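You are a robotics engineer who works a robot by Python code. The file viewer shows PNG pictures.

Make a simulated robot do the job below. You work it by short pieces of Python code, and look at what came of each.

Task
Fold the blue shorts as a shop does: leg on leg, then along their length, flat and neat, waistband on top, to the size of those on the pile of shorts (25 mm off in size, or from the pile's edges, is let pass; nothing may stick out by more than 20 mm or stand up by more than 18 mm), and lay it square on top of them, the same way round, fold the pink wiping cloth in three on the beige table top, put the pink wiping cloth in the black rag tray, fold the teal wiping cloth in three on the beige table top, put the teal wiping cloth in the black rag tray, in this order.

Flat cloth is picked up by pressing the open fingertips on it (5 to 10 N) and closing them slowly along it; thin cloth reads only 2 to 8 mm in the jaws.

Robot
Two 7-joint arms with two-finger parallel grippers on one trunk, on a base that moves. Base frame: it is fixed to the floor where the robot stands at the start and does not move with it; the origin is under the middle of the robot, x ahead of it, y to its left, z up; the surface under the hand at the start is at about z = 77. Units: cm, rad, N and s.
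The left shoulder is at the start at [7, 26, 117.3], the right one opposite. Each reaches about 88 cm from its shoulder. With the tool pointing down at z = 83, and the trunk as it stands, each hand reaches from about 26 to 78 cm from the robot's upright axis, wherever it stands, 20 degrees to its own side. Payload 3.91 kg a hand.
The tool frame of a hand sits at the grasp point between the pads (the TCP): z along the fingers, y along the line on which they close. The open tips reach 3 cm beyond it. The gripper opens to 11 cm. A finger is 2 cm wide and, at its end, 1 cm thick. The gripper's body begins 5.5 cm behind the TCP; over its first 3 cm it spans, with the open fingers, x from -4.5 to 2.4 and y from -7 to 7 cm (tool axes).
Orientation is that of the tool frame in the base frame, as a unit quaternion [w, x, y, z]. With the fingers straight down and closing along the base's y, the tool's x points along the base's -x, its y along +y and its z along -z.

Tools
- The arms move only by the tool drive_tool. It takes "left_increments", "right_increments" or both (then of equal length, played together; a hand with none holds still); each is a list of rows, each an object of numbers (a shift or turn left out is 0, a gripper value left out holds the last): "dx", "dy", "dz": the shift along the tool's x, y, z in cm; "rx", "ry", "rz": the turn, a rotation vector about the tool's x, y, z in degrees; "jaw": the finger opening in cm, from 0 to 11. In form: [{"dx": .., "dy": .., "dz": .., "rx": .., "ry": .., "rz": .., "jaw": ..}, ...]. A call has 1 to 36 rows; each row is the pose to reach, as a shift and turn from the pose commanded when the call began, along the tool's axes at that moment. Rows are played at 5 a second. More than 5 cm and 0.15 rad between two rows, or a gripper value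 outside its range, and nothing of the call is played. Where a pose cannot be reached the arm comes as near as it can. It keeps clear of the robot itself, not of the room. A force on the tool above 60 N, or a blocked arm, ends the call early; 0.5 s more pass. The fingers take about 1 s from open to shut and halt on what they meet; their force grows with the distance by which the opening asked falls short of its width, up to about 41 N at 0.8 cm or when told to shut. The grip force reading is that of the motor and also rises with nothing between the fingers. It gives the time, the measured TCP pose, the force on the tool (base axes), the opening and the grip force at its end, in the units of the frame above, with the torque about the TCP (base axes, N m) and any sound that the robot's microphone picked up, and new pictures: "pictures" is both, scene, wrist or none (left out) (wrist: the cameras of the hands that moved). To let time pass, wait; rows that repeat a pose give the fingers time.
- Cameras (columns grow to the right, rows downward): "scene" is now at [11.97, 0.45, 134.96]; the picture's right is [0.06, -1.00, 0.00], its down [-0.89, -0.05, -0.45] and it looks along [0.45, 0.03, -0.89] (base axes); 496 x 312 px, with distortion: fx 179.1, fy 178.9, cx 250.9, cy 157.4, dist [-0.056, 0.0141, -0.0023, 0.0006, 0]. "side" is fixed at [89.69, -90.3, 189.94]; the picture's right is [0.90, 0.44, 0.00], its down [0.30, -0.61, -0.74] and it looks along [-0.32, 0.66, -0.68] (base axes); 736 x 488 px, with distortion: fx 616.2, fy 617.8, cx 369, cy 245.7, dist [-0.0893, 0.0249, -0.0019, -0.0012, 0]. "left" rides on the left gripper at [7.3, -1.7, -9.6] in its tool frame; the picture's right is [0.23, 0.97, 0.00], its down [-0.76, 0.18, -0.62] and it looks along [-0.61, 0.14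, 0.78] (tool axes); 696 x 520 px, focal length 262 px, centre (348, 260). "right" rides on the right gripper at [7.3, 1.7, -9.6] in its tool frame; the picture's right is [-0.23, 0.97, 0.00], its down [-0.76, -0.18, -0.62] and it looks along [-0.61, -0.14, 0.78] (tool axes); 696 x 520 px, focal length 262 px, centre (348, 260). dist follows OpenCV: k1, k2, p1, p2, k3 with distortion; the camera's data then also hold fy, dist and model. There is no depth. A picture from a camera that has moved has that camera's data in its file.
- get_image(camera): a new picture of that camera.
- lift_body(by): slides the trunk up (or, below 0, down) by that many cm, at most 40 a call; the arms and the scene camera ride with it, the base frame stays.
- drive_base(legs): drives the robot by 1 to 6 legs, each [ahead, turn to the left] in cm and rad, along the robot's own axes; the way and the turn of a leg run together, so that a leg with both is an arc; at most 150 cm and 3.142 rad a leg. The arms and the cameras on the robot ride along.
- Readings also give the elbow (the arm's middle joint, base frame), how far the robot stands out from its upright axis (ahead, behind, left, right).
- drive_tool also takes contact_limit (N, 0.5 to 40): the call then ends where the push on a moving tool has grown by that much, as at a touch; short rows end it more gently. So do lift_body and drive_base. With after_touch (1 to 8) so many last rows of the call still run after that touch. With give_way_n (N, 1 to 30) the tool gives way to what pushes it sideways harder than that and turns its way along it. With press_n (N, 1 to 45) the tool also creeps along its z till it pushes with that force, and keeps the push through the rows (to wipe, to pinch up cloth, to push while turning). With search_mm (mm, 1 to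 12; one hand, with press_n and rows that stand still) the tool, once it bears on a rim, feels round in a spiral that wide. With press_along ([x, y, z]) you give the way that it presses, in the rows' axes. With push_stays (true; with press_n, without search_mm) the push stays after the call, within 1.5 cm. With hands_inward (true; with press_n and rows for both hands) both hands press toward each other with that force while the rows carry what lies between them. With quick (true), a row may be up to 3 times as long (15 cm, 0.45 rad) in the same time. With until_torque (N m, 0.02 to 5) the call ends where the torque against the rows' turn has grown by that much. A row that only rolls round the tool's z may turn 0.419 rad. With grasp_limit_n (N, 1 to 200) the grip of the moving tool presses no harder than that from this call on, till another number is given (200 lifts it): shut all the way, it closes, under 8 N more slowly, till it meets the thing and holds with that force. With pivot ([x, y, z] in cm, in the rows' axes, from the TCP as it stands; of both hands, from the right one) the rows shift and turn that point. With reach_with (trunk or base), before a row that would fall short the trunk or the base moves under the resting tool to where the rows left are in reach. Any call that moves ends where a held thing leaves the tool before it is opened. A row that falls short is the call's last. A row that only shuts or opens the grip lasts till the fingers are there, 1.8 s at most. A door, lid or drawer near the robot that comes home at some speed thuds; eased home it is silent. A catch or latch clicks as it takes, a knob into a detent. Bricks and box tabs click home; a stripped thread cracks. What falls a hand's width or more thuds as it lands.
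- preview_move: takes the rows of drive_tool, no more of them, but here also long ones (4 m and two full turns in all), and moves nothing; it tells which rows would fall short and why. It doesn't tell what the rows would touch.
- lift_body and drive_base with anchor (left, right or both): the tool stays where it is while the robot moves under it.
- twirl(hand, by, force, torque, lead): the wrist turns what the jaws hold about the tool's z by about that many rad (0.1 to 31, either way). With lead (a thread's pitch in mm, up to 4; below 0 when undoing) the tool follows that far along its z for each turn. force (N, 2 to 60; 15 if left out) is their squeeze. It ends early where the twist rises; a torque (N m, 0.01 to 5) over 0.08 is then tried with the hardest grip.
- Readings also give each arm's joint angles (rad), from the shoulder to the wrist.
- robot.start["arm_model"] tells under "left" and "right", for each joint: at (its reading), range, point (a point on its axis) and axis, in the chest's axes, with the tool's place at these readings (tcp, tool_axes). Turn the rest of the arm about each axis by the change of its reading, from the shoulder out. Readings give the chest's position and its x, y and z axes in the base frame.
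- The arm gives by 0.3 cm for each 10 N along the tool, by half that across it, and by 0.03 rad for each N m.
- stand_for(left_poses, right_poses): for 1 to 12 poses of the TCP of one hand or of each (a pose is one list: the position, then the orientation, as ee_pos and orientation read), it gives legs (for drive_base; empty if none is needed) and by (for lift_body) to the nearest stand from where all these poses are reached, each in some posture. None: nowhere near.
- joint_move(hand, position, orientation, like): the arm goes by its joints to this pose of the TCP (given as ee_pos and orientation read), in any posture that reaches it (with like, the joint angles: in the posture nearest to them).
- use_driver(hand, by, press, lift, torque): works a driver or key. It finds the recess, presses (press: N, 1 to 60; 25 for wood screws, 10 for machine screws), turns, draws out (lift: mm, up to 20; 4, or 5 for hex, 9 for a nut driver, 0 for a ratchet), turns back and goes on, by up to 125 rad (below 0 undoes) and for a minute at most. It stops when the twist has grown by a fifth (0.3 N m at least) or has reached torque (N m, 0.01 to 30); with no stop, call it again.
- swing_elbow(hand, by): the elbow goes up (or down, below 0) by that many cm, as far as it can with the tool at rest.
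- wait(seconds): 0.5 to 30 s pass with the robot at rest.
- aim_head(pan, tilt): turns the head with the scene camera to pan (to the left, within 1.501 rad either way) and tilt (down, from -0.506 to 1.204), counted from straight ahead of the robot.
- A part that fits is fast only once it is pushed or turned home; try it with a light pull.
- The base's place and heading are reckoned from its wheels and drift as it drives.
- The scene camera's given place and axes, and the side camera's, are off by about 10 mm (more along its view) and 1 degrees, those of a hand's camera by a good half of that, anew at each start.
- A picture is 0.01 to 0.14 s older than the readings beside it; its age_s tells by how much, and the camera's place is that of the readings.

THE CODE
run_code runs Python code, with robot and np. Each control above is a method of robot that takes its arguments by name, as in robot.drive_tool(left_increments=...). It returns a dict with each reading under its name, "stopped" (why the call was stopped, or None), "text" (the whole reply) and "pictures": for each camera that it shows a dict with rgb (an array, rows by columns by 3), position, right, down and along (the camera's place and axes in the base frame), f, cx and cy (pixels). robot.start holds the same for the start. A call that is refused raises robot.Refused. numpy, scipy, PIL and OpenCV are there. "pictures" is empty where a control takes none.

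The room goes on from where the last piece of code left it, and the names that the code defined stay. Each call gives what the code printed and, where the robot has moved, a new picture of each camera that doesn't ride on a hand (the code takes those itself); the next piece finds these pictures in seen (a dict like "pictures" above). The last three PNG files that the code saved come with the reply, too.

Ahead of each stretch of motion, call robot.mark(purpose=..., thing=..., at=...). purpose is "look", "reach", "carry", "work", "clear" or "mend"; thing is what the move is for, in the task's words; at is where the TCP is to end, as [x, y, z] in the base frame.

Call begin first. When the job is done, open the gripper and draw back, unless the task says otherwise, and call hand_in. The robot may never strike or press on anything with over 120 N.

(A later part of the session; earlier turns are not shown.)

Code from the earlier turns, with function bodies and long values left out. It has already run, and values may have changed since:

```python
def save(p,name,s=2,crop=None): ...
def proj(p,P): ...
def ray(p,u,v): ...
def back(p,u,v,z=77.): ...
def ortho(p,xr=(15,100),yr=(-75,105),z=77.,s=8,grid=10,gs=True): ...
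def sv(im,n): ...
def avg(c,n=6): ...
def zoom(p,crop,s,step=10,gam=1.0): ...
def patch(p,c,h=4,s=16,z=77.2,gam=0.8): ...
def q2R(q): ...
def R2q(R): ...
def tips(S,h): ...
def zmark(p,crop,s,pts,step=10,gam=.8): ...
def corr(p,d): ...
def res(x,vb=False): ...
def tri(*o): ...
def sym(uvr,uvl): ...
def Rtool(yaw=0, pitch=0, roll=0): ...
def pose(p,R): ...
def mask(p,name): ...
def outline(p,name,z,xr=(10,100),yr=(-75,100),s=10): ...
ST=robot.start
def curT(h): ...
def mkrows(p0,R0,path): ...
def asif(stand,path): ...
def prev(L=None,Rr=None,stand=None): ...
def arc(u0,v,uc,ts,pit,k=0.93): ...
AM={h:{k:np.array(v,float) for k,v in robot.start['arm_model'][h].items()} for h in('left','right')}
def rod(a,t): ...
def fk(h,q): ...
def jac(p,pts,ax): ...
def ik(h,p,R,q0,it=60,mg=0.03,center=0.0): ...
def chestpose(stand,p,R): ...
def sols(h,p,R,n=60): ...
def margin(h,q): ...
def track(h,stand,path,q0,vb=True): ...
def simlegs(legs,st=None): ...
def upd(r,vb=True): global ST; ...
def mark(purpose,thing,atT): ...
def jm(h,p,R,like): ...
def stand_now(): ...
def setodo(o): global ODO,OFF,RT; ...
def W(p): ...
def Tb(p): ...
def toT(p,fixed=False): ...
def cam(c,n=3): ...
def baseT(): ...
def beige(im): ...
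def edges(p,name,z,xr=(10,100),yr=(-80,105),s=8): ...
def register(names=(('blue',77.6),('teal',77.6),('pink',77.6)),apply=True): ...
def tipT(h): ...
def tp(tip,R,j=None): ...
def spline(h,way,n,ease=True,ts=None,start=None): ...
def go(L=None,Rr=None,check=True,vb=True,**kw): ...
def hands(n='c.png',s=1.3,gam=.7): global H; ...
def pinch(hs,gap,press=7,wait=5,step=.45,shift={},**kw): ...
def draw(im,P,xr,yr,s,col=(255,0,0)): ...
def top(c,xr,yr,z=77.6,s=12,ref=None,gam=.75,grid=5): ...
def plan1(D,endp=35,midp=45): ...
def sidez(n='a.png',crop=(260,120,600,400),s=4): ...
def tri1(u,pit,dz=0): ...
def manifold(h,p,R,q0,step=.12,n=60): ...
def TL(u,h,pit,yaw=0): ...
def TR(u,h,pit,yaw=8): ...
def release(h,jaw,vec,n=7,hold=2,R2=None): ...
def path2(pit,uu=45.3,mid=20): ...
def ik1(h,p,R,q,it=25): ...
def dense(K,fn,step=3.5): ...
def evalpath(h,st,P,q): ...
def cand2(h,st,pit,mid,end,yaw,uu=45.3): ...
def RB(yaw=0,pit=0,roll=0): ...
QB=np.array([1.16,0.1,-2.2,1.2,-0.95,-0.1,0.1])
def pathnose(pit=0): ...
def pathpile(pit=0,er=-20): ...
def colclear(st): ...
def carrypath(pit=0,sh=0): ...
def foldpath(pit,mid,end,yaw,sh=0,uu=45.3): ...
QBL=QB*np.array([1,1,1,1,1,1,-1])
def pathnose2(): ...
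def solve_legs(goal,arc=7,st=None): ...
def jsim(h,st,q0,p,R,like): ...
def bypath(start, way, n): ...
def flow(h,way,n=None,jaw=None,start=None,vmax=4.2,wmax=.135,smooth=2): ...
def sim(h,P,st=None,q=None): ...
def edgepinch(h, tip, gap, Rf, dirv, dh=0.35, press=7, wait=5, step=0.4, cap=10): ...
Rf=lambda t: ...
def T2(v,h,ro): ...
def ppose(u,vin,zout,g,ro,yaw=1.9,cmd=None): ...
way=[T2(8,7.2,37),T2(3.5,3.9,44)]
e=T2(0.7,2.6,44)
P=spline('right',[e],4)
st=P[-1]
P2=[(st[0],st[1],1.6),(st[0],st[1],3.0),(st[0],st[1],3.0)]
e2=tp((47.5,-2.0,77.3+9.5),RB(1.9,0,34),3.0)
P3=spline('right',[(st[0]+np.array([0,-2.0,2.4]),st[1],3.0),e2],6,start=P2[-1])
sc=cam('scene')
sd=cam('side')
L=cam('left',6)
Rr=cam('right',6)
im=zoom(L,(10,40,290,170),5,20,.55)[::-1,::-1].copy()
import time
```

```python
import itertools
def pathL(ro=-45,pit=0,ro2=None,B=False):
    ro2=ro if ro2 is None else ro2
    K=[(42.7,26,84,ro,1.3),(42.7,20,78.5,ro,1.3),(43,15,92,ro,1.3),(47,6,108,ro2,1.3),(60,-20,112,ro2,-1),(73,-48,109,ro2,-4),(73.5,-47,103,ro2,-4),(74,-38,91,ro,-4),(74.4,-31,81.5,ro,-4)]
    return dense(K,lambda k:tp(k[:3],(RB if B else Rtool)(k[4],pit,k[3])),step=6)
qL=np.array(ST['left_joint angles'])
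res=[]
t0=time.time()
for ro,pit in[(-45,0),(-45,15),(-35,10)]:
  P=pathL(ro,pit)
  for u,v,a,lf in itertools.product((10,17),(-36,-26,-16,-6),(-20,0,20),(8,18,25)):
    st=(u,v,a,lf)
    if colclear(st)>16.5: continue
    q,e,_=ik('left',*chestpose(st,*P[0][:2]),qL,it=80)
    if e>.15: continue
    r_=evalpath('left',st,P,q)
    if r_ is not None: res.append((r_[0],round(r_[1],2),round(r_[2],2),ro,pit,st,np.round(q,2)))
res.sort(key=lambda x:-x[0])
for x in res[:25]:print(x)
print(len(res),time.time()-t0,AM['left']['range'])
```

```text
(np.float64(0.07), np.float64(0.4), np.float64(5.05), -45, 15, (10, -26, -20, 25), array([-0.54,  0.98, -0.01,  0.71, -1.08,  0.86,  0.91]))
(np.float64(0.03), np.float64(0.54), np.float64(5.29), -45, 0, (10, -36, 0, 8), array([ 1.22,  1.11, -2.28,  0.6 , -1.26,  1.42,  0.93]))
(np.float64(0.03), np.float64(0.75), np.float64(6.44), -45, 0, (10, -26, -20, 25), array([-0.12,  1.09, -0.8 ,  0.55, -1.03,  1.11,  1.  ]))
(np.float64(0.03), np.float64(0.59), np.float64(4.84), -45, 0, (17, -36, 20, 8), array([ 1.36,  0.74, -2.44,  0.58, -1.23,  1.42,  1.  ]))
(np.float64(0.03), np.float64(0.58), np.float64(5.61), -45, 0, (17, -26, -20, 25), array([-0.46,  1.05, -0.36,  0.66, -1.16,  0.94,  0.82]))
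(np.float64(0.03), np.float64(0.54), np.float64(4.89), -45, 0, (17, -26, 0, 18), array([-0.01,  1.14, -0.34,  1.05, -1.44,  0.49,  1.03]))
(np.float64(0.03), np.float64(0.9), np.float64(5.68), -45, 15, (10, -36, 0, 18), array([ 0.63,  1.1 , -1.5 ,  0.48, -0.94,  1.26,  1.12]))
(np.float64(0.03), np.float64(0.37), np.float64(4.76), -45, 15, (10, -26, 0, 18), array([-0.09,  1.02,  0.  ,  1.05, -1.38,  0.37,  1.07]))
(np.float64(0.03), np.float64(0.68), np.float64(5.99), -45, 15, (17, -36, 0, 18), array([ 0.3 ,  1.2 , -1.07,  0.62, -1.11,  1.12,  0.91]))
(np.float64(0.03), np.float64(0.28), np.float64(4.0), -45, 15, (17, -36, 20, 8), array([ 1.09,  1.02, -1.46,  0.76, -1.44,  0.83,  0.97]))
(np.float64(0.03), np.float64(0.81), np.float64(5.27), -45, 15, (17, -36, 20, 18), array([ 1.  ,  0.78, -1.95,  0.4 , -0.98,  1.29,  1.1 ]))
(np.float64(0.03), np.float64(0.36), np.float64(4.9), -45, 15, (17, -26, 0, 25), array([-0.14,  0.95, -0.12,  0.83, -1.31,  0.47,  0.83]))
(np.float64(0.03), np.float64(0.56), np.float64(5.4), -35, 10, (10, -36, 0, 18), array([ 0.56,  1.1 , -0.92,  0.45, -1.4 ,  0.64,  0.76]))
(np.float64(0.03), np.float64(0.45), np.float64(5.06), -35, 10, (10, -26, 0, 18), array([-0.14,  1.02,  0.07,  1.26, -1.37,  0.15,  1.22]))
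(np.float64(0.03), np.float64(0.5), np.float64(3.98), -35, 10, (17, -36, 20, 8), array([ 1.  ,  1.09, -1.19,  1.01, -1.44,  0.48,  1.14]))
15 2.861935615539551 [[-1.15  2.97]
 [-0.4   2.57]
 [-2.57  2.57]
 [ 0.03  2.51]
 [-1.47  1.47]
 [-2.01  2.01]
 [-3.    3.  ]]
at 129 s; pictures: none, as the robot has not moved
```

```python
def pickL(ro,pit,B=False,hi=None):
    K=[(42.7,25,84,ro,1.3),(42.7,20,78.5,ro,1.3),(43,15,92,ro,1.3),(45,6,109,ro if hi is None else hi,1.3)]
    return dense(K,lambda k:tp(k[:3],(RB if B else Rtool)(k[4],pit,k[3])),step=6)
def placeL(ro,pit,B=False,hi=None):
    hi=ro if hi is None else hi
    K=[(73,-46,109,hi,-4),(73.5,-47,103,hi,-4),(74,-38,91,ro,-4),(74.4,-31,81.5,ro,-4)]
    return dense(K,lambda k:tp(k[:3],(RB if B else Rtool)(k[4],pit,k[3])),step=6)
def best(h,P,st,seeds):
    b=None
    for s in seeds:
        q,e,_=ik(h,*chestpose(st,*P[0][:2]),np.array(s,float),it=80)
        if e>.15: continue
        r_=evalpath(h,st,P,q)
        if r_ is not None and r_[1]<.6 and (b is None or r_[0]>b[0]): b=(round(r_[0],2),q,r_[3][-1])
    return b
print(QB,QBL)
for B in(False,True):
 for ro,pit in[(-45,0),(-45,15)]:
  for nm,fn in(('pick',pickL),('place',placeL)):
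    P=fn(ro,pit,B);res=[]
    for u,v,a,lf in itertools.product((0,10,17),(-36,-24,-12,0,12),(-30,-15,0,15),(10,18,25)):
        st=(u,v,a,lf)
        if colclear(st)>16.5: continue
        b=best('left',P,st,[QBL] if B else [qL])
        if b: res.append((b[0],st))
    res.sort(key=lambda x:-x[0]);print(B,ro,pit,nm,len(res),[(float(a),s) for a,s in res[:9]])
```

```text
[ 1.16  0.1  -2.2   1.2  -0.95 -0.1   0.1 ] [ 1.16  0.1  -2.2   1.2  -0.95 -0.1  -0.1 ]
False -45 0 pick 62 [(0.15, (0, -12, -30, 25)), (0.11, (17, -24, -15, 25)), (0.09, (0, -12, -30, 18)), (0.08, (0, 0, -30, 25)), (0.05, (10, -24, -15, 18)), (0.03, (0, -36, 0, 10)), (0.03, (0, -24, -30, 18)), (0.03, (0, -24, -15, 10)), (0.03, (0, -24, -15, 18))]
False -45 0 place 33 [(0.12, (17, -12, -15, 18)), (0.11, (17, -24, 0, 18)), (0.11, (17, -12, -15, 10)), (0.09, (10, -12, -30, 18)), (0.09, (17, -24, 0, 10)), (0.07, (10, -24, -15, 18)), (0.06, (10, 0, -30, 10)), (0.06, (17, -36, 15, 10)), (0.06, (17, -24, -15, 18))]
False -45 15 pick 45 [(0.14, (0, -24, -30, 25)), (0.13, (10, -24, -15, 25)), (0.12, (0, -24, -15, 10)), (0.12, (0, -24, -15, 18)), (0.09, (0, -12, -15, 25)), (0.06, (0, -12, -30, 25)), (0.05, (10, -24, 0, 18)), (0.05, (17, -24, 0, 25)), (0.03, (0, -36, -15, 10))]
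False -45 15 place 45 [(0.36, (10, -12, -30, 25)), (0.28, (0, -12, -30, 10)), (0.27, (10, -24, -15, 25)), (0.22, (0, -24, -15, 10)), (0.19, (10, -12, -30, 18)), (0.19, (10, 0, -30, 10)), (0.16, (10, 0, -30, 18)), (0.13, (10, -12, -15, 10)), (0.12, (17, -24, -15, 25))]
True -45 0 pick 96 [(0.51, (0, 0, 15, 10)), (0.5, (0, 12, 15, 10)), (0.48, (0, 12, 15, 18)), (0.47, (0, 12, 0, 18)), (0.45, (0, 0, 15, 18)), (0.44, (0, 12, 15, 25)), (0.43, (0, 12, 0, 25)), (0.43, (10, 12, 15, 18)), (0.42, (0, 12, 0, 10))]
True -45 0 place 38 [(0.7, (10, -12, -30, 10)), (0.68, (0, -24, -30, 10)), (0.67, (10, -24, -30, 10)), (0.67, (10, -12, -30, 18)), (0.67, (17, -24, -15, 10)), (0.64, (10, -36, -15, 10)), (0.64, (10, -24, -30, 18)), (0.64, (10, -24, -30, 25)), (0.64, (17, -36, -15, 10))]
True -45 15 pick 79 [(0.49, (0, 12, 15, 10)), (0.48, (0, 12, 15, 18)), (0.44, (0, 0, 15, 18)), (0.42, (0, 12, 15, 25)), (0.41, (0, -12, 15, 18)), (0.4, (0, -24, 15, 18)), (0.4, (0, -12, 15, 10)), (0.4, (0, -12, 15, 25)), (0.4, (0, 0, 15, 25))]
True -45 15 place 52 [(0.67, (0, -36, -15, 10)), (0.66, (0, -24, -30, 10)), (0.66, (10, -24, -15, 10)), (0.65, (0, -24, -30, 18)), (0.65, (17, -36, 0, 10)), (0.65, (17, -24, -15, 10)), (0.64, (0, -12, -30, 10)), (0.64, (10, -36, -15, 10)), (0.64, (10, -12, -30, 10))]
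at 129 s; pictures: none, as the robot has not moved
```

```python
res=[]
for ro,pit in[(-45,0),(-45,10)]:
  P=pathL(ro,pit,B=True)
  for u,v,a,lf in itertools.product((4,10,16),(-42,-36,-30,-24,-18,-12),(-20,-10,0,10),(12,18,24)):
    st=(u,v,a,lf)
    if colclear(st)>16.5: continue
    b=best('left',P,st,[QBL])
    if b: res.append((b[0],pit,st,np.round(b[1],2),np.round(b[2],2)))
res.sort(key=lambda x:-x[0])
for x in res[:25]:print(*x)
```

```text
0.35 10 (4, -36, -10, 12) [ 0.46  1.41 -1.76  0.82  0.44  1.27 -0.8 ] [ 1.16  0.44 -1.74  0.81 -0.47  0.52 -0.85]
0.26 10 (10, -36, 0, 12) [ 1.16  1.36 -2.29  1.02 -0.1   1.17 -1.24] [ 1.25  0.29 -2.04  0.96 -0.23  0.47 -0.62]
0.24 10 (10, -36, 10, 12) [ 1.29  1.11 -2.32  0.92 -0.28  1.19 -1.3 ] [ 1.21 -0.06 -2.16  0.54 -0.2   0.73 -0.57]
0.23 10 (10, -30, 0, 12) [ 1.31  1.43 -2.33  1.31 -0.23  0.94 -1.29] [ 1.24  0.17 -2.03  0.9  -0.24  0.43 -0.56]
0.21 10 (16, -42, 0, 12) [ 0.71  1.36 -1.96  0.74  0.07  1.41 -1.2 ] [ 1.19  0.55 -1.87  1.29 -0.36  0.31 -0.78]
0.2 10 (10, -30, 0, 18) [ 0.97  1.28 -2.25  1.12  0.17  0.98 -1.07] [ 1.1   0.04 -2.12  0.56 -0.12  0.59 -0.55]
0.2 10 (16, -36, 10, 12) [ 1.33  1.24 -2.37  1.08 -0.32  1.12 -1.41] [ 1.28  0.13 -2.13  1.05 -0.19  0.41 -0.57]
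0.19 0 (4, -30, -10, 12) [ 1.22  1.42 -2.34  1.09 -0.27  1.15 -1.29] [ 1.16  0.08 -2.15  0.23 -0.23  1.04 -0.52]
0.19 10 (4, -36, 0, 12) [ 1.12  1.23 -2.21  0.83 -0.11  1.25 -1.16] [ 1.15 -0.01 -2.17  0.22 -0.13  0.93 -0.51]
0.19 10 (10, -42, 10, 12) [ 0.97  0.91 -2.17  0.23 -0.11  1.64 -1.2 ] [ 1.22  0.04 -2.08  0.56 -0.3   0.77 -0.72]
0.18 10 (16, -30, 10, 12) [ 1.39  1.31 -2.35  1.36 -0.36  0.9  -1.38] [ 1.26  0.01 -2.13  0.98 -0.19  0.38 -0.52]
0.17 0 (10, -36, -10, 12) [ 0.82  1.45 -2.16  0.92  0.05  1.32 -1.17] [ 1.19  0.49 -1.81  0.97 -0.54  0.58 -0.82]
0.17 0 (10, -30, 0, 12) [ 1.38  1.31 -2.39  1.19 -0.48  1.05 -1.43] [ 1.23  0.01 -2.14  0.53 -0.29  0.83 -0.55]
0.17 0 (16, -30, 0, 12) [ 1.37  1.44 -2.38  1.31 -0.56  0.98 -1.55] [ 1.27  0.21 -2.06  1.04 -0.31  0.5  -0.57]
0.17 0 (16, -30, 0, 18) [ 1.07  1.3  -2.37  1.16 -0.1   1.04 -1.29] [ 1.15  0.1  -2.15  0.78 -0.19  0.61 -0.56]
0.17 10 (16, -30, 10, 18) [ 1.14  1.19 -2.32  1.19 -0.07  0.94 -1.25] [ 1.12 -0.08 -2.19  0.69 -0.13  0.5  -0.55]
0.16 0 (10, -36, 0, 12) [ 1.24  1.22 -2.4   0.86 -0.4   1.31 -1.45] [ 1.25  0.14 -2.15  0.65 -0.27  0.83 -0.59]
0.15 0 (10, -24, -10, 18) [ 0.98  1.4  -2.37  1.31  0.13  0.9  -1.1 ] [ 1.1   0.09 -2.08  0.49 -0.23  0.73 -0.55]
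0.15 0 (16, -36, -10, 12) [ 0.48  1.52 -2.02  1.02  0.43  1.25 -0.98] [ 1.05  0.63 -1.53  1.27 -0.69  0.31 -0.9 ]
0.15 0 (16, -36, 0, 24) [ 0.47  0.92 -1.89  0.18 -0.    1.57 -1.27] [ 0.96  0.02 -2.14  0.29 -0.21  0.91 -0.72]
0.15 10 (10, -24, 0, 18) [ 1.08  1.31 -2.31  1.37  0.08  0.78 -1.12] [ 1.02 -0.19 -2.22  0.19 -0.08  0.74 -0.44]
0.15 10 (16, -36, 10, 18) [ 1.01  1.13 -2.24  0.86 -0.01  1.19 -1.22] [ 1.15  0.04 -2.21  0.78 -0.08  0.53 -0.57]
0.14 0 (16, -36, 0, 12) [ 1.27  1.35 -2.42  1.02 -0.48  1.22 -1.58] [ 1.28  0.33 -2.06  1.09 -0.32  0.54 -0.63]
0.14 10 (10, -24, 0, 12) [ 1.33  1.46 -2.31  1.54 -0.26  0.74 -1.26] [ 1.23  0.03 -2.06  0.78 -0.23  0.43 -0.5 ]
0.14 10 (16, -36, 0, 12) [ 1.18  1.47 -2.36  1.14 -0.09  1.13 -1.31] [ 1.21  0.43 -1.92  1.28 -0.31  0.24 -0.69]
at 129 s; pictures: none, as the robot has not moved
```

```python
qR=np.array(ST['right_joint angles'])
def pickR(ro,pit):
    K=[(47.5,-2,86.8,34,0),(45,14,87,0,pit),(42.7,23,82,ro,pit),(42.7,20,78.3,ro,pit),(43,15,92,ro*.6,pit),(47,6,109,-10,pit)]
    return dense(K,lambda k:tp(k[:3],RB(1.3,k[4],k[3])),step=5)
for ro in(-20,-30,-40):
  for pit in(-10,0,10,20):
    P=pickR(ro,pit);out=[]
    for a,lf in itertools.product((28.3,40,52),(8,16,24)):
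        st=(-2.7,30.7,a,lf)
        q,e,_=ik('right',*chestpose(st,*P[0][:2]),qR)
        if e>.15: continue
        r_=evalpath('right',st,P,q)
        if r_ is not None: out.append((float(r_[0]),round(float(r_[1]),2),a,lf))
    print(ro,pit,sorted(out,reverse=True)[:5],[o for o in out if o[2:]==(28.3,24)])
```

```text
-20 -10 [(0.04, 0.41, 52, 24), (0.03, 0.29, 28.3, 16), (0.03, 0.27, 28.3, 24)] [(0.03, 0.27, 28.3, 24)]
-20 0 [(0.03, 0.97, 52, 24), (0.03, 0.3, 28.3, 16), (0.03, 0.28, 28.3, 24)] [(0.03, 0.28, 28.3, 24)]
-20 10 [] []
-20 20 [] []
-30 -10 [(0.03, 0.41, 52, 24), (0.03, 0.3, 28.3, 16), (0.03, 0.26, 28.3, 24)] [(0.03, 0.26, 28.3, 24)]
-30 0 [(0.03, 1.26, 52, 24), (0.03, 0.32, 28.3, 16), (0.03, 0.26, 28.3, 24)] [(0.03, 0.26, 28.3, 24)]
-30 10 [] []
-30 20 [] []
-40 -10 [(0.03, 0.41, 52, 24), (0.03, 0.34, 28.3, 24), (0.03, 0.23, 28.3, 16)] [(0.03, 0.34, 28.3, 24)]
-40 0 [(0.03, 0.3, 28.3, 24), (0.03, 0.28, 28.3, 16)] [(0.03, 0.3, 28.3, 24)]
-40 10 [] []
-40 20 [] []
at 129 s; pictures: none, as the robot has not moved
```

```python
for ro,pit in[(-40,0),(-40,-10)]:
    P=pickR(ro,pit)
    r_=evalpath('right',stand_now(),P,qR)
    print(ro,pit)
    for (p,R,_),q in zip(P,r_[3]): print((p+3*R[:,2]).round(1),q.round(2),margin('right',q))
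    print(prev(Rr=P)['text'][:600])
print(AM['right']['range'].T)
```

```text
-40 0
[47.5 -2.  86.8] [ 0.66  1.42 -1.83  1.51 -0.07  0.44 -0.97] (np.float64(0.73), 3)
[47.   1.2 86.8] [ 0.74  1.42 -1.81  1.67 -0.23  0.19 -0.95] (np.float64(0.75), 3)
[46.5  4.4 86.9] [ 0.8   1.38 -1.79  1.79 -0.38 -0.05 -0.87] (np.float64(0.72), 4)
[46.   7.6 86.9] [ 0.87  1.29 -1.77  1.88 -0.56 -0.26 -0.74] (np.float64(0.63), 4)
[45.5 10.8 87. ] [ 0.93  1.17 -1.76  1.93 -0.76 -0.42 -0.54] (np.float64(0.59), 4)
[45. 14. 87.] [ 0.99  1.01 -1.77  1.93 -1.   -0.51 -0.3 ] (np.float64(0.47), 5)
[44.6 15.5 86.2] [ 1.02  0.86 -1.79  1.88 -1.17 -0.54 -0.12] (np.float64(0.3), 5)
[44.2 17.  85.3] [ 1.03  0.72 -1.82  1.79 -1.31 -0.53  0.02] (np.float64(0.15), 5)
[43.8 18.5 84.5] [ 1.04  0.57 -1.85  1.67 -1.43 -0.49  0.12] (np.float64(0.04), 5)
[43.5 20.  83.7] [ 1.09  0.4  -2.    1.54 -1.43 -0.38  0.19] (np.float64(0.03), 5)
[43.1 21.5 82.8] [ 1.11  0.24 -2.13  1.37 -1.43 -0.24  0.22] (np.float64(0.03), 5)
[42.7 23.  82. ] [ 1.1   0.06 -2.27  1.16 -1.43 -0.08  0.19] (np.float64(0.03), 5)
[42.7 20.  78.3] [ 1.02  0.08 -2.32  1.07 -1.35 -0.11  0.13] (np.float64(0.11), 5)
[42.8 18.8 81.7] [ 1.12  0.22 -2.26  1.37 -1.36 -0.19  0.24] (np.float64(0.11), 5)
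[42.8 17.5 85.2] [ 1.2   0.34 -2.23  1.61 -1.37 -0.25  0.32] (np.float64(0.1), 5)
[42.9 16.2 88.6] [ 1.27  0.45 -2.21  1.81 -1.37 -0.29  0.37] (np.float64(0.1), 5)
[43. 15. 92.] [ 1.35  0.56 -2.19  1.98 -1.37 -0.32  0.39] (np.float64(0.1), 5)
[43.8 13.2 95.4] [ 1.44  0.68 -2.18  2.1  -1.37 -0.32  0.37] (np.float64(0.09), 5)
[44.6 11.4 98.8] [ 1.53  0.8  -2.17  2.2  -1.38 -0.3   0.32] (np.float64(0.08), 5)
[ 45.4   9.6 102.2] [ 1.63  0.93 -2.16  2.28 -1.4  -0.25  0.25] (np.float64(0.06), 5)
[ 46.2   7.8 105.6] [ 1.75  1.06 -2.14  2.33 -1.43 -0.19  0.15] (np.float64(0.03), 5)
[ 47.   6. 109.] [ 1.95  1.17 -2.22  2.36 -1.43 -0.1   0.04] (np.float64(0.03), 5)
every row is in reach
-40 -10
[47.5 -2.  86.8] [ 0.66  1.42 -1.83  1.51 -0.07  0.44 -0.97] (np.float64(0.73), 3)
[47.   1.2 86.8] [ 0.76  1.41 -1.81  1.65 -0.28  0.22 -0.95] (np.float64(0.75), 3)
[46.5  4.4 86.9] [ 0.84  1.35 -1.79  1.74 -0.47  0.03 -0.87] (np.float64(0.77), 4)
[46.   7.6 86.9] [ 0.91  1.26 -1.77  1.8  -0.67 -0.12 -0.72] (np.float64(0.71), 4)
[45.5 10.8 87. ] [ 0.98  1.13 -1.76  1.82 -0.87 -0.22 -0.54] (np.float64(0.6), 5)
[45. 14. 87.] [ 1.03  0.98 -1.76  1.8  -1.06 -0.26 -0.35] (np.float64(0.41), 5)
[44.6 15.5 86.2] [ 1.05  0.85 -1.79  1.75 -1.18 -0.29 -0.22] (np.float64(0.29), 5)
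[44.2 17.  85.3] [ 1.06  0.71 -1.81  1.66 -1.29 -0.29 -0.11] (np.float64(0.18), 5)
[43.8 18.5 84.5] [ 1.06  0.58 -1.84  1.55 -1.38 -0.27 -0.03] (np.float64(0.08), 5)
[43.5 20.  83.7] [ 1.08  0.43 -1.92  1.4  -1.44 -0.21  0.02] (np.float64(0.03), 5)
[43.1 21.5 82.8] [ 1.1   0.26 -2.07  1.23 -1.43 -0.08  0.05] (np.float64(0.03), 5)
[42.7 23.  82. ] [ 1.09  0.07 -2.25  0.99 -1.43  0.1   0.02] (np.float64(0.03), 5)
[42.7 20.  78.3] [ 1.01  0.08 -2.29  0.9  -1.36  0.09 -0.04] (np.float64(0.11), 5)
[42.8 18.8 81.7] [ 1.11  0.25 -2.21  1.23 -1.36 -0.02  0.08] (np.float64(0.11), 5)
[42.8 17.5 85.2] [ 1.19  0.38 -2.16  1.48 -1.36 -0.08  0.15] (np.float64(0.1), 5)
[42.9 16.2 88.6] [ 1.26  0.5  -2.13  1.68 -1.36 -0.11  0.19] (np.float64(0.1), 5)
[43. 15. 92.] [ 1.33  0.62 -2.1   1.85 -1.36 -0.13  0.21] (np.float64(0.1), 5)
[43.8 13.2 95.4] [ 1.41  0.74 -2.09  1.97 -1.38 -0.12  0.19] (np.float64(0.09), 5)
[44.6 11.4 98.8] [ 1.49  0.85 -2.07  2.06 -1.4  -0.1   0.14] (np.float64(0.07), 5)
[ 45.4   9.6 102.2] [ 1.59  0.97 -2.06  2.13 -1.42 -0.05  0.08] (np.float64(0.04), 5)
[ 46.2   7.8 105.6] [ 1.72  1.07 -2.09  2.18 -1.44  0.01 -0.  ] (np.float64(0.03), 5)
[ 47.   6. 109.] [ 1.93  1.16 -2.21  2.2  -1.43  0.09 -0.1 ] (np.float64(0.03), 5)
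every row is in reach
[[-1.15 -0.4  -2.57  0.03 -1.47 -2.01 -3.  ]
 [ 2.97  2.57  2.57  2.51  1.47  2.01  3.  ]]
at 129 s; pictures: scene, side
```

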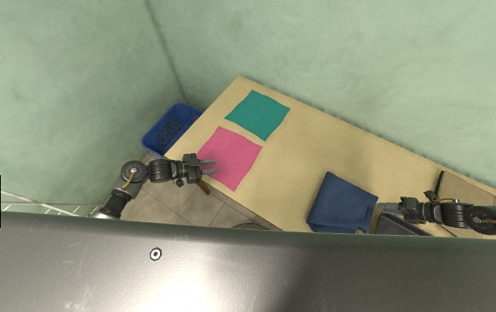

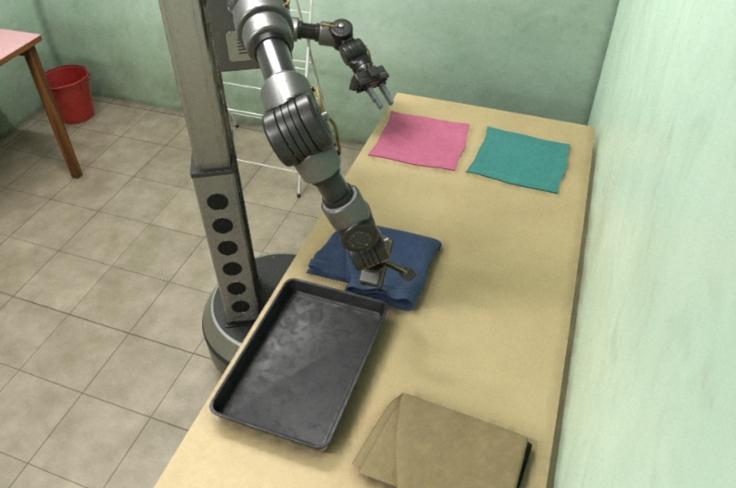

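```python
def epose(u,v,h,g,ro,yaw=1.3,cmd=None,z0=77.2):
    # outer finger's pad-side tip edge at (u,v,z0+h)
    R=RB(yaw,0,ro);e=R@np.array([0,-g/2,3])
    return (np.array([u,v,z0+h])-e,R,g if cmd is None else cmd)
for ro in(-45,-48):
    way=[tp((45.5,11,87.5),RB(1.3,0,3),3.6),tp((43.3,20.5,85.5),RB(1.3,0,-30),4.2),epose(42.7,22.6,2.4,4.2,ro)]
    P=spline('right',way,17)
    P2=P+[epose(42.7,22.0,.7,4.2,ro),epose(42.7,20.5,.7,4.2,ro)]
    print(ro,prev(Rr=P2)['text'][:300]);sim('right',P2)
r_=evalpath('right',stand_now(),P2,qR)
for (p,R,_),q in zip(P2,r_[3]): print((p+3*R[:,2]).round(1),q.round(2),margin('right',q))
```

```text
-45 every row is in reach
right rows 19 margin 0.03 jump 0.2 end [ 1.03  0.03 -2.39  1.02 -1.4  -0.03  0.13]
-48 every row is in reach
right rows 19 margin 0.03 jump 0.2 end [ 1.01 -0.03 -2.48  0.94 -1.4   0.07  0.12]
[47.4 -0.9 87. ] [ 0.69  1.43 -1.83  1.57 -0.14  0.36 -0.98] (np.float64(0.74), 3)
[47.2  0.7 87.2] [ 0.73  1.43 -1.81  1.65 -0.22  0.24 -0.96] (np.float64(0.75), 3)
[46.9  2.4 87.3] [ 0.77  1.41 -1.8   1.73 -0.3   0.1  -0.93] (np.float64(0.77), 3)
[46.6  4.4 87.4] [ 0.81  1.38 -1.78  1.8  -0.41 -0.05 -0.87] (np.float64(0.71), 4)
[46.3  6.5 87.5] [ 0.86  1.33 -1.77  1.87 -0.53 -0.2  -0.78] (np.float64(0.64), 4)
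[45.9  8.6 87.5] [ 0.91  1.25 -1.76  1.92 -0.68 -0.34 -0.64] (np.float64(0.6), 4)
[45.6 10.7 87.5] [ 0.96  1.15 -1.76  1.94 -0.86 -0.45 -0.47] (np.float64(0.57), 4)
[45.1 12.9 87.4] [ 1.01  1.01 -1.77  1.94 -1.05 -0.52 -0.27] (np.float64(0.42), 5)
[44.7 15.2 87.2] [ 1.04  0.85 -1.79  1.9  -1.24 -0.53 -0.07] (np.float64(0.23), 5)
[44.2 17.3 86.8] [ 1.06  0.7  -1.81  1.82 -1.38 -0.51  0.09] (np.float64(0.08), 5)
[43.8 19.  86.3] [ 1.11  0.54 -1.92  1.72 -1.43 -0.43  0.2 ] (np.float64(0.03), 5)
[43.4 20.2 85.8] [ 1.16  0.4  -2.05  1.62 -1.43 -0.32  0.26] (np.float64(0.03), 5)
[43.2 20.7 85.2] [ 1.17  0.28 -2.15  1.51 -1.43 -0.23  0.28] (np.float64(0.03), 5)
[43.  21.  84.2] [ 1.16  0.18 -2.23  1.37 -1.44 -0.14  0.27] (np.float64(0.03), 5)
[42.9 21.2 83.1] [ 1.13  0.09 -2.31  1.23 -1.44 -0.06  0.23] (np.float64(0.03), 5)
[42.8 21.2 82. ] [ 1.09  0.   -2.39  1.08 -1.44  0.02  0.18] (np.float64(0.03), 5)
[42.7 21.2 81.2] [ 1.05 -0.06 -2.46  0.96 -1.44  0.09  0.13] (np.float64(0.03), 5)
[42.7 20.6 79.5] [ 1.   -0.07 -2.49  0.87 -1.41  0.1   0.09] (np.float64(0.06), 5)
[42.7 19.1 79.5] [ 1.01 -0.03 -2.48  0.94 -1.4   0.07  0.12] (np.float64(0.07), 5)
at 129 s; pictures: scene, side
```

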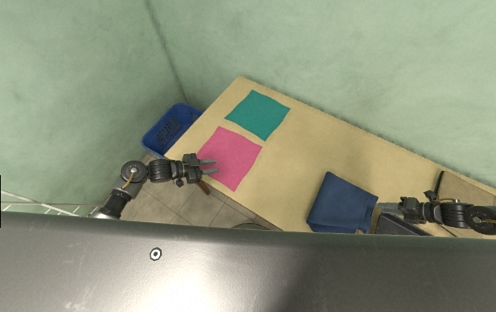

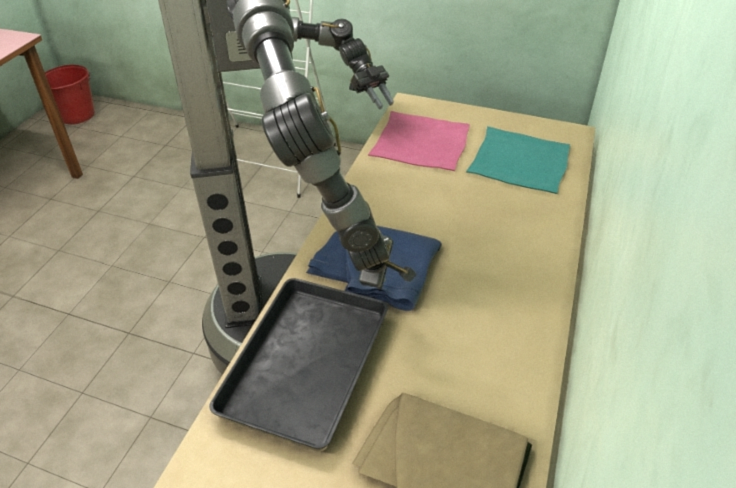

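```python
ro=-46
way=[tp((45.5,11,87.5),RB(1.3,0,3),3.6),tp((43.3,20.5,85.5),RB(1.3,0,-30),4.2),epose(42.7,22.4,1.6,4.2,ro)]
P=spline('right',way,17)
mark('reach','blue shorts',way[-1][0])
r=go(Rr=P)
L=cam('left',4);Rr=cam('right',4)
im=zoom(L,(10,40,290,170),5,20,.55)[::-1,::-1].copy();sv(im,'a.png')
sv(zoom(Rr,(150,0,550,340),3,20,.6),'b.png');sidez('c.png')
```

```text
t 132.6 stopped None base [-2.7 30.7 28.3] chest z 141.18
  left [24.96 66.09 92.  ] zdir [ 0.7  -0.54 -0.47] gap 3.08 gf 0.0 F [0.6, -0.1, 0.6] q [-0.031, 0.496, -0.197, 1.681, -0.997, -0.082, 0.26]
  right [42.66 23.13 82.31] zdir [ 0.02 -0.72 -0.69] gap 4.24 gf 0.2 F [0.7, -1.2, 0.3] q [1.03, -0.026, -2.405, 0.951, -1.429, 0.03, 0.106]
at 133 s; pictures: scene, side, a.png, b.png, c.png
```

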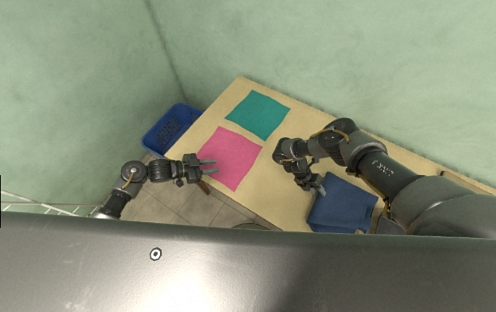

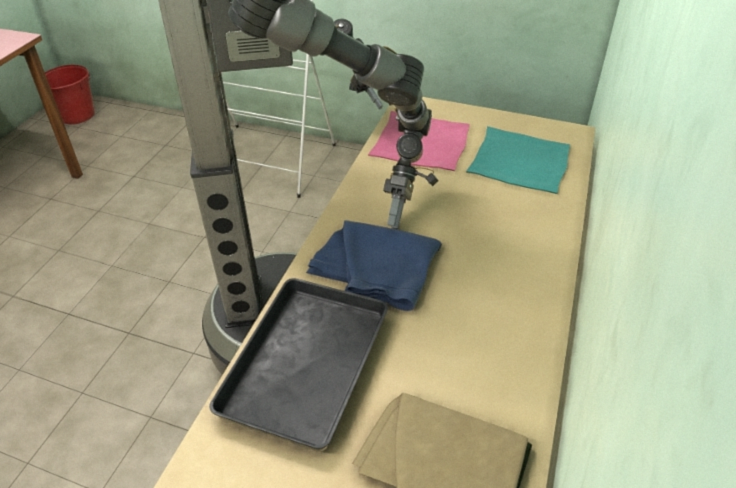

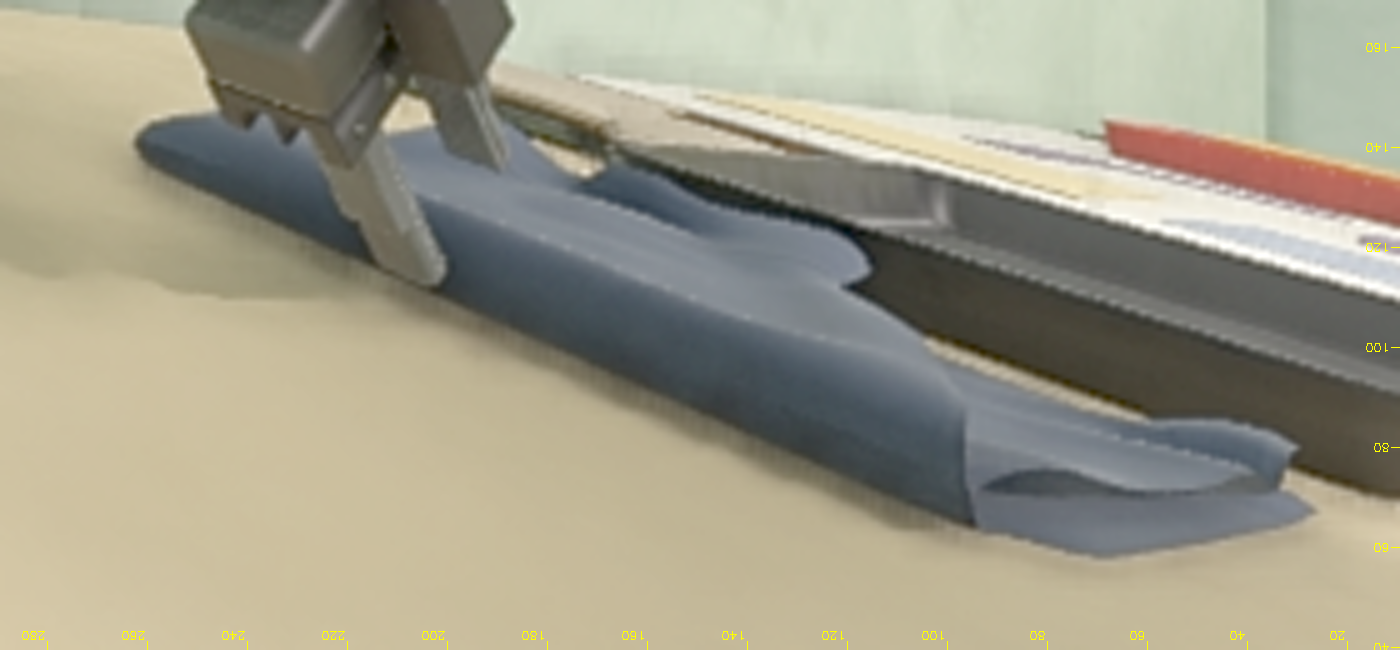

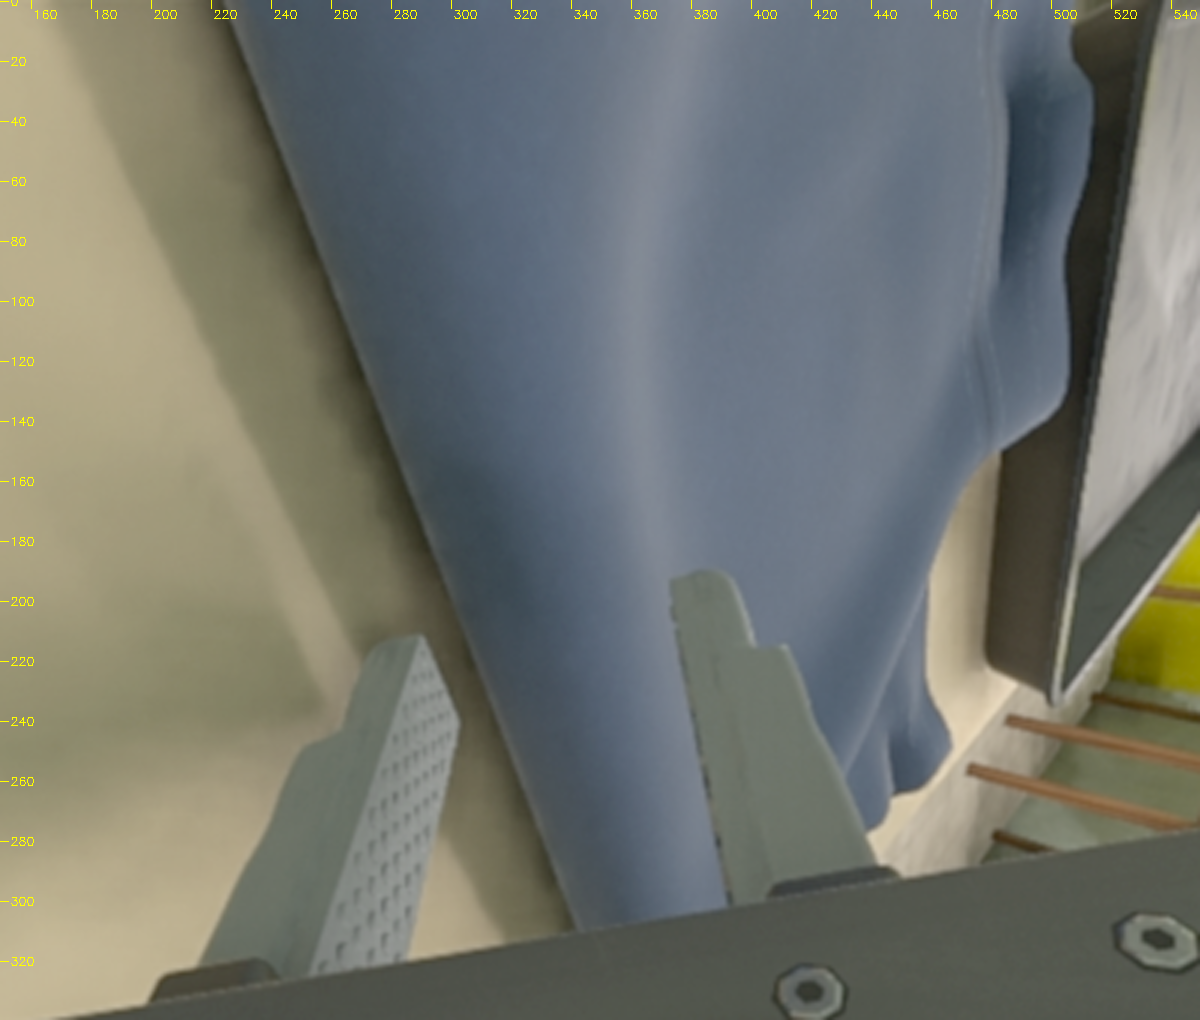

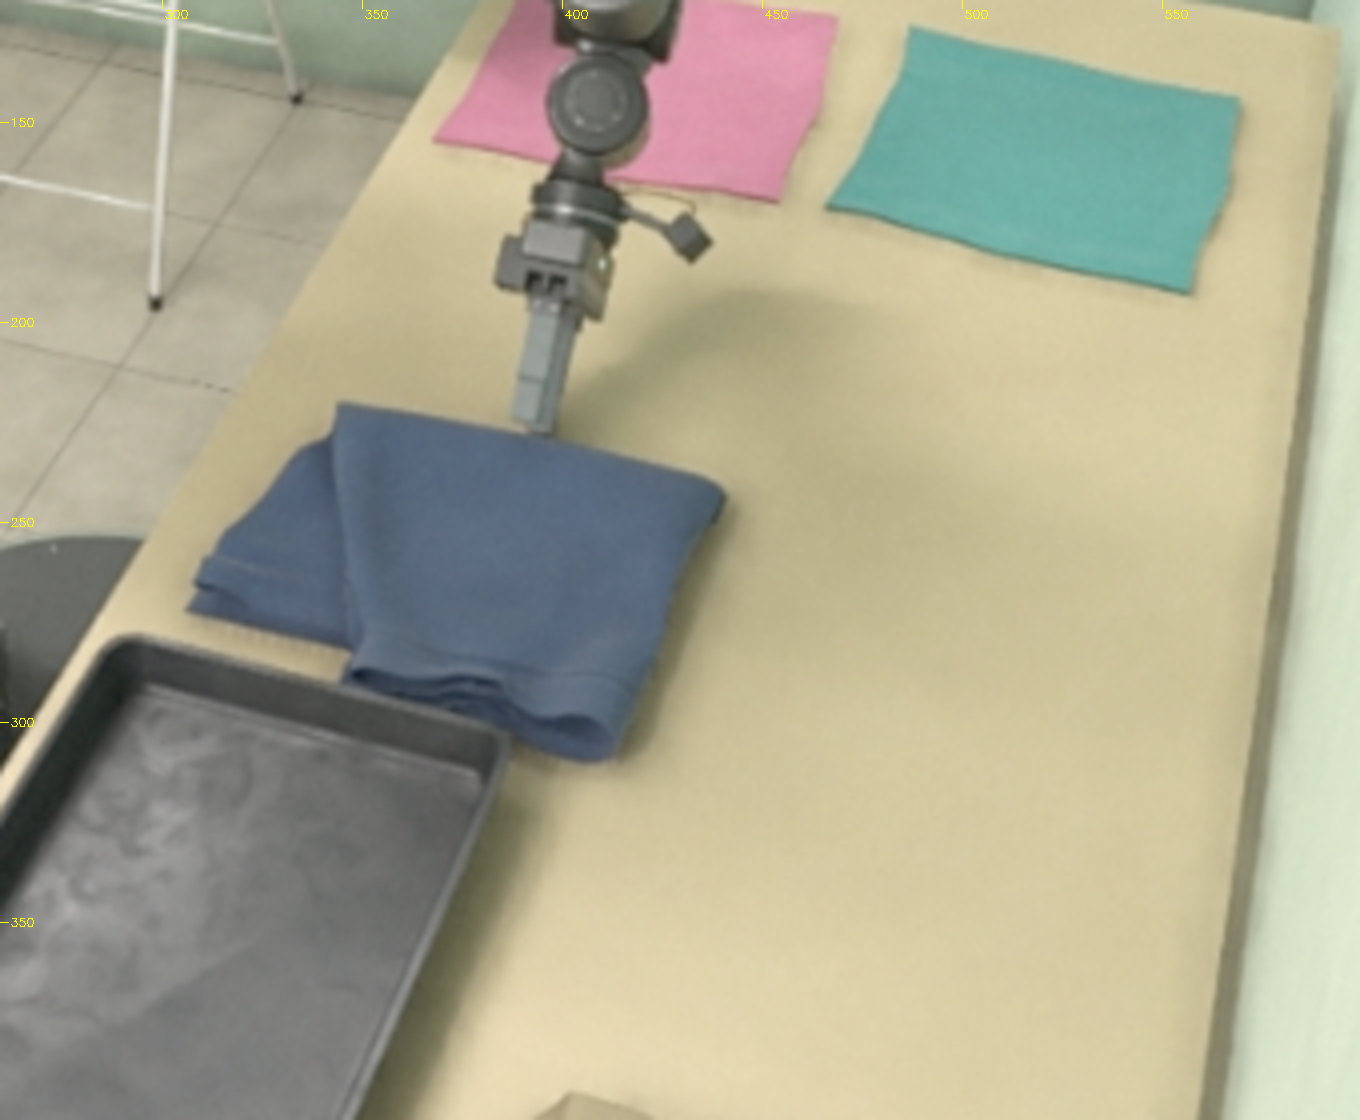

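```python
sd=cam('side');sc=cam('scene')
def tangent(c,a,b,u0=42.7):
    n=np.cross(ray(c,*a),ray(c,*b));n/=np.linalg.norm(n);o=np.array(c['position'])
    return lambda z:o[1]-(n[0]*(u0-o[0])+n[2]*(z-o[2]))/n[1]
tl={'right':tangent(Rr,(262,100),(318,245)),'left':tangent(L,(262,139),(95,65)),'side':tangent(sd,(345,220.3),(435,239))}
for k,f in tl.items(): print(k,[(h,round(f(77.2+h),2)) for h in(0,.5,1,1.5,2,2.5,3,3.5)])
m=edges(sc,'blue',78.3);mm=m[(abs(m[:,0]-42.7)<4)&(m[:,1]>15)];print(mm.mean(0),sc['position'])
p,R=curT('right');print('edge',p+R@np.array([0,-2.12,3]),'inner',p+R@np.array([0,2.12,3]))
print('proj outer edge',proj(Rr,p+R@np.array([1,-2.12,3])),proj(L,p+R@np.array([-1,-2.12,3])))
```

```text
right [(0, np.float64(20.68)), (0.5, np.float64(20.96)), (1, np.float64(21.25)), (1.5, np.float64(21.54)), (2, np.float64(21.82)), (2.5, np.float64(22.11)), (3, np.float64(22.4)), (3.5, np.float64(22.68))]
left [(0, np.float64(19.29)), (0.5, np.float64(21.34)), (1, np.float64(23.39)), (1.5, np.float64(25.45)), (2, np.float64(27.5)), (2.5, np.float64(29.55)), (3, np.float64(31.6)), (3.5, np.float64(33.65))]
side [(0, np.float64(22.88)), (0.5, np.float64(22.33)), (1, np.float64(21.79)), (1.5, np.float64(21.24)), (2, np.float64(20.69)), (2.5, np.float64(20.15)), (3, np.float64(19.6)), (3.5, np.float64(19.06))]
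code80:7: RuntimeWarning: Mean of empty slice.
  m=edges(sc,'blue',78.3);mm=m[(abs(m[:,0]-42.7)<4)&(m[:,1]>15)];print(mm.mean(0),sc['position'])
numpy/_core/_methods.py:136: RuntimeWarning: invalid value encountered in divide
  ret = um.true_divide(
[nan nan] [  7.64  36.77 159.42]
edge [42.68 22.43 78.7 ] inner [42.74 19.5  81.77]
proj outer edge [289.45 211.58] [201.27 116.78]
at 133 s; pictures: none, as the robot has not moved
```

```python
ro=-28;c=np.cos(np.radians(28));vin=17.8;ho=.48
a=epose(42.7,vin+4.2*c,ho,4.2,ro)
P=spline('right',[epose(42.7,21.9,.9,4.2,-34),a],5)+[a]
for g in(3.7,3.2,2.7,2.2,1.7,1.2): P.append(epose(42.7,vin+g*c,ho,g,ro))
P+=[epose(42.7,vin+.9*c,ho,.9,ro,cmd=j) for j in(.6,0,0,0)]
mark('reach','blue shorts',P[-1][0])
r=go(Rr=P)
L=cam('left',4);Rr=cam('right',4)
im=zoom(L,(10,40,290,170),5,20,.55)[::-1,::-1].copy();sv(im,'a.png')
sv(zoom(Rr,(150,0,550,340),3,20,.6),'b.png');sidez('c.png')
```

```text
t 135.9 stopped None base [-2.7 30.7 28.3] chest z 141.25
  left [24.93 66.09 91.99] zdir [ 0.7  -0.54 -0.47] gap 3.08 gf 0.0 F [0.6, -0.4, 0.6] q [-0.031, 0.496, -0.197, 1.676, -0.997, -0.08, 0.257]
  right [42.71 19.83 80.86] zdir [ 0.01 -0.47 -0.88] gap 0.86 gf 37.3 F [0.2, 2.9, 8.6] q [1.08, 0.307, -2.257, 1.386, -1.183, -0.288, 0.148]
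at 136 s; pictures: scene, side, a.png, b.png, c.png
```

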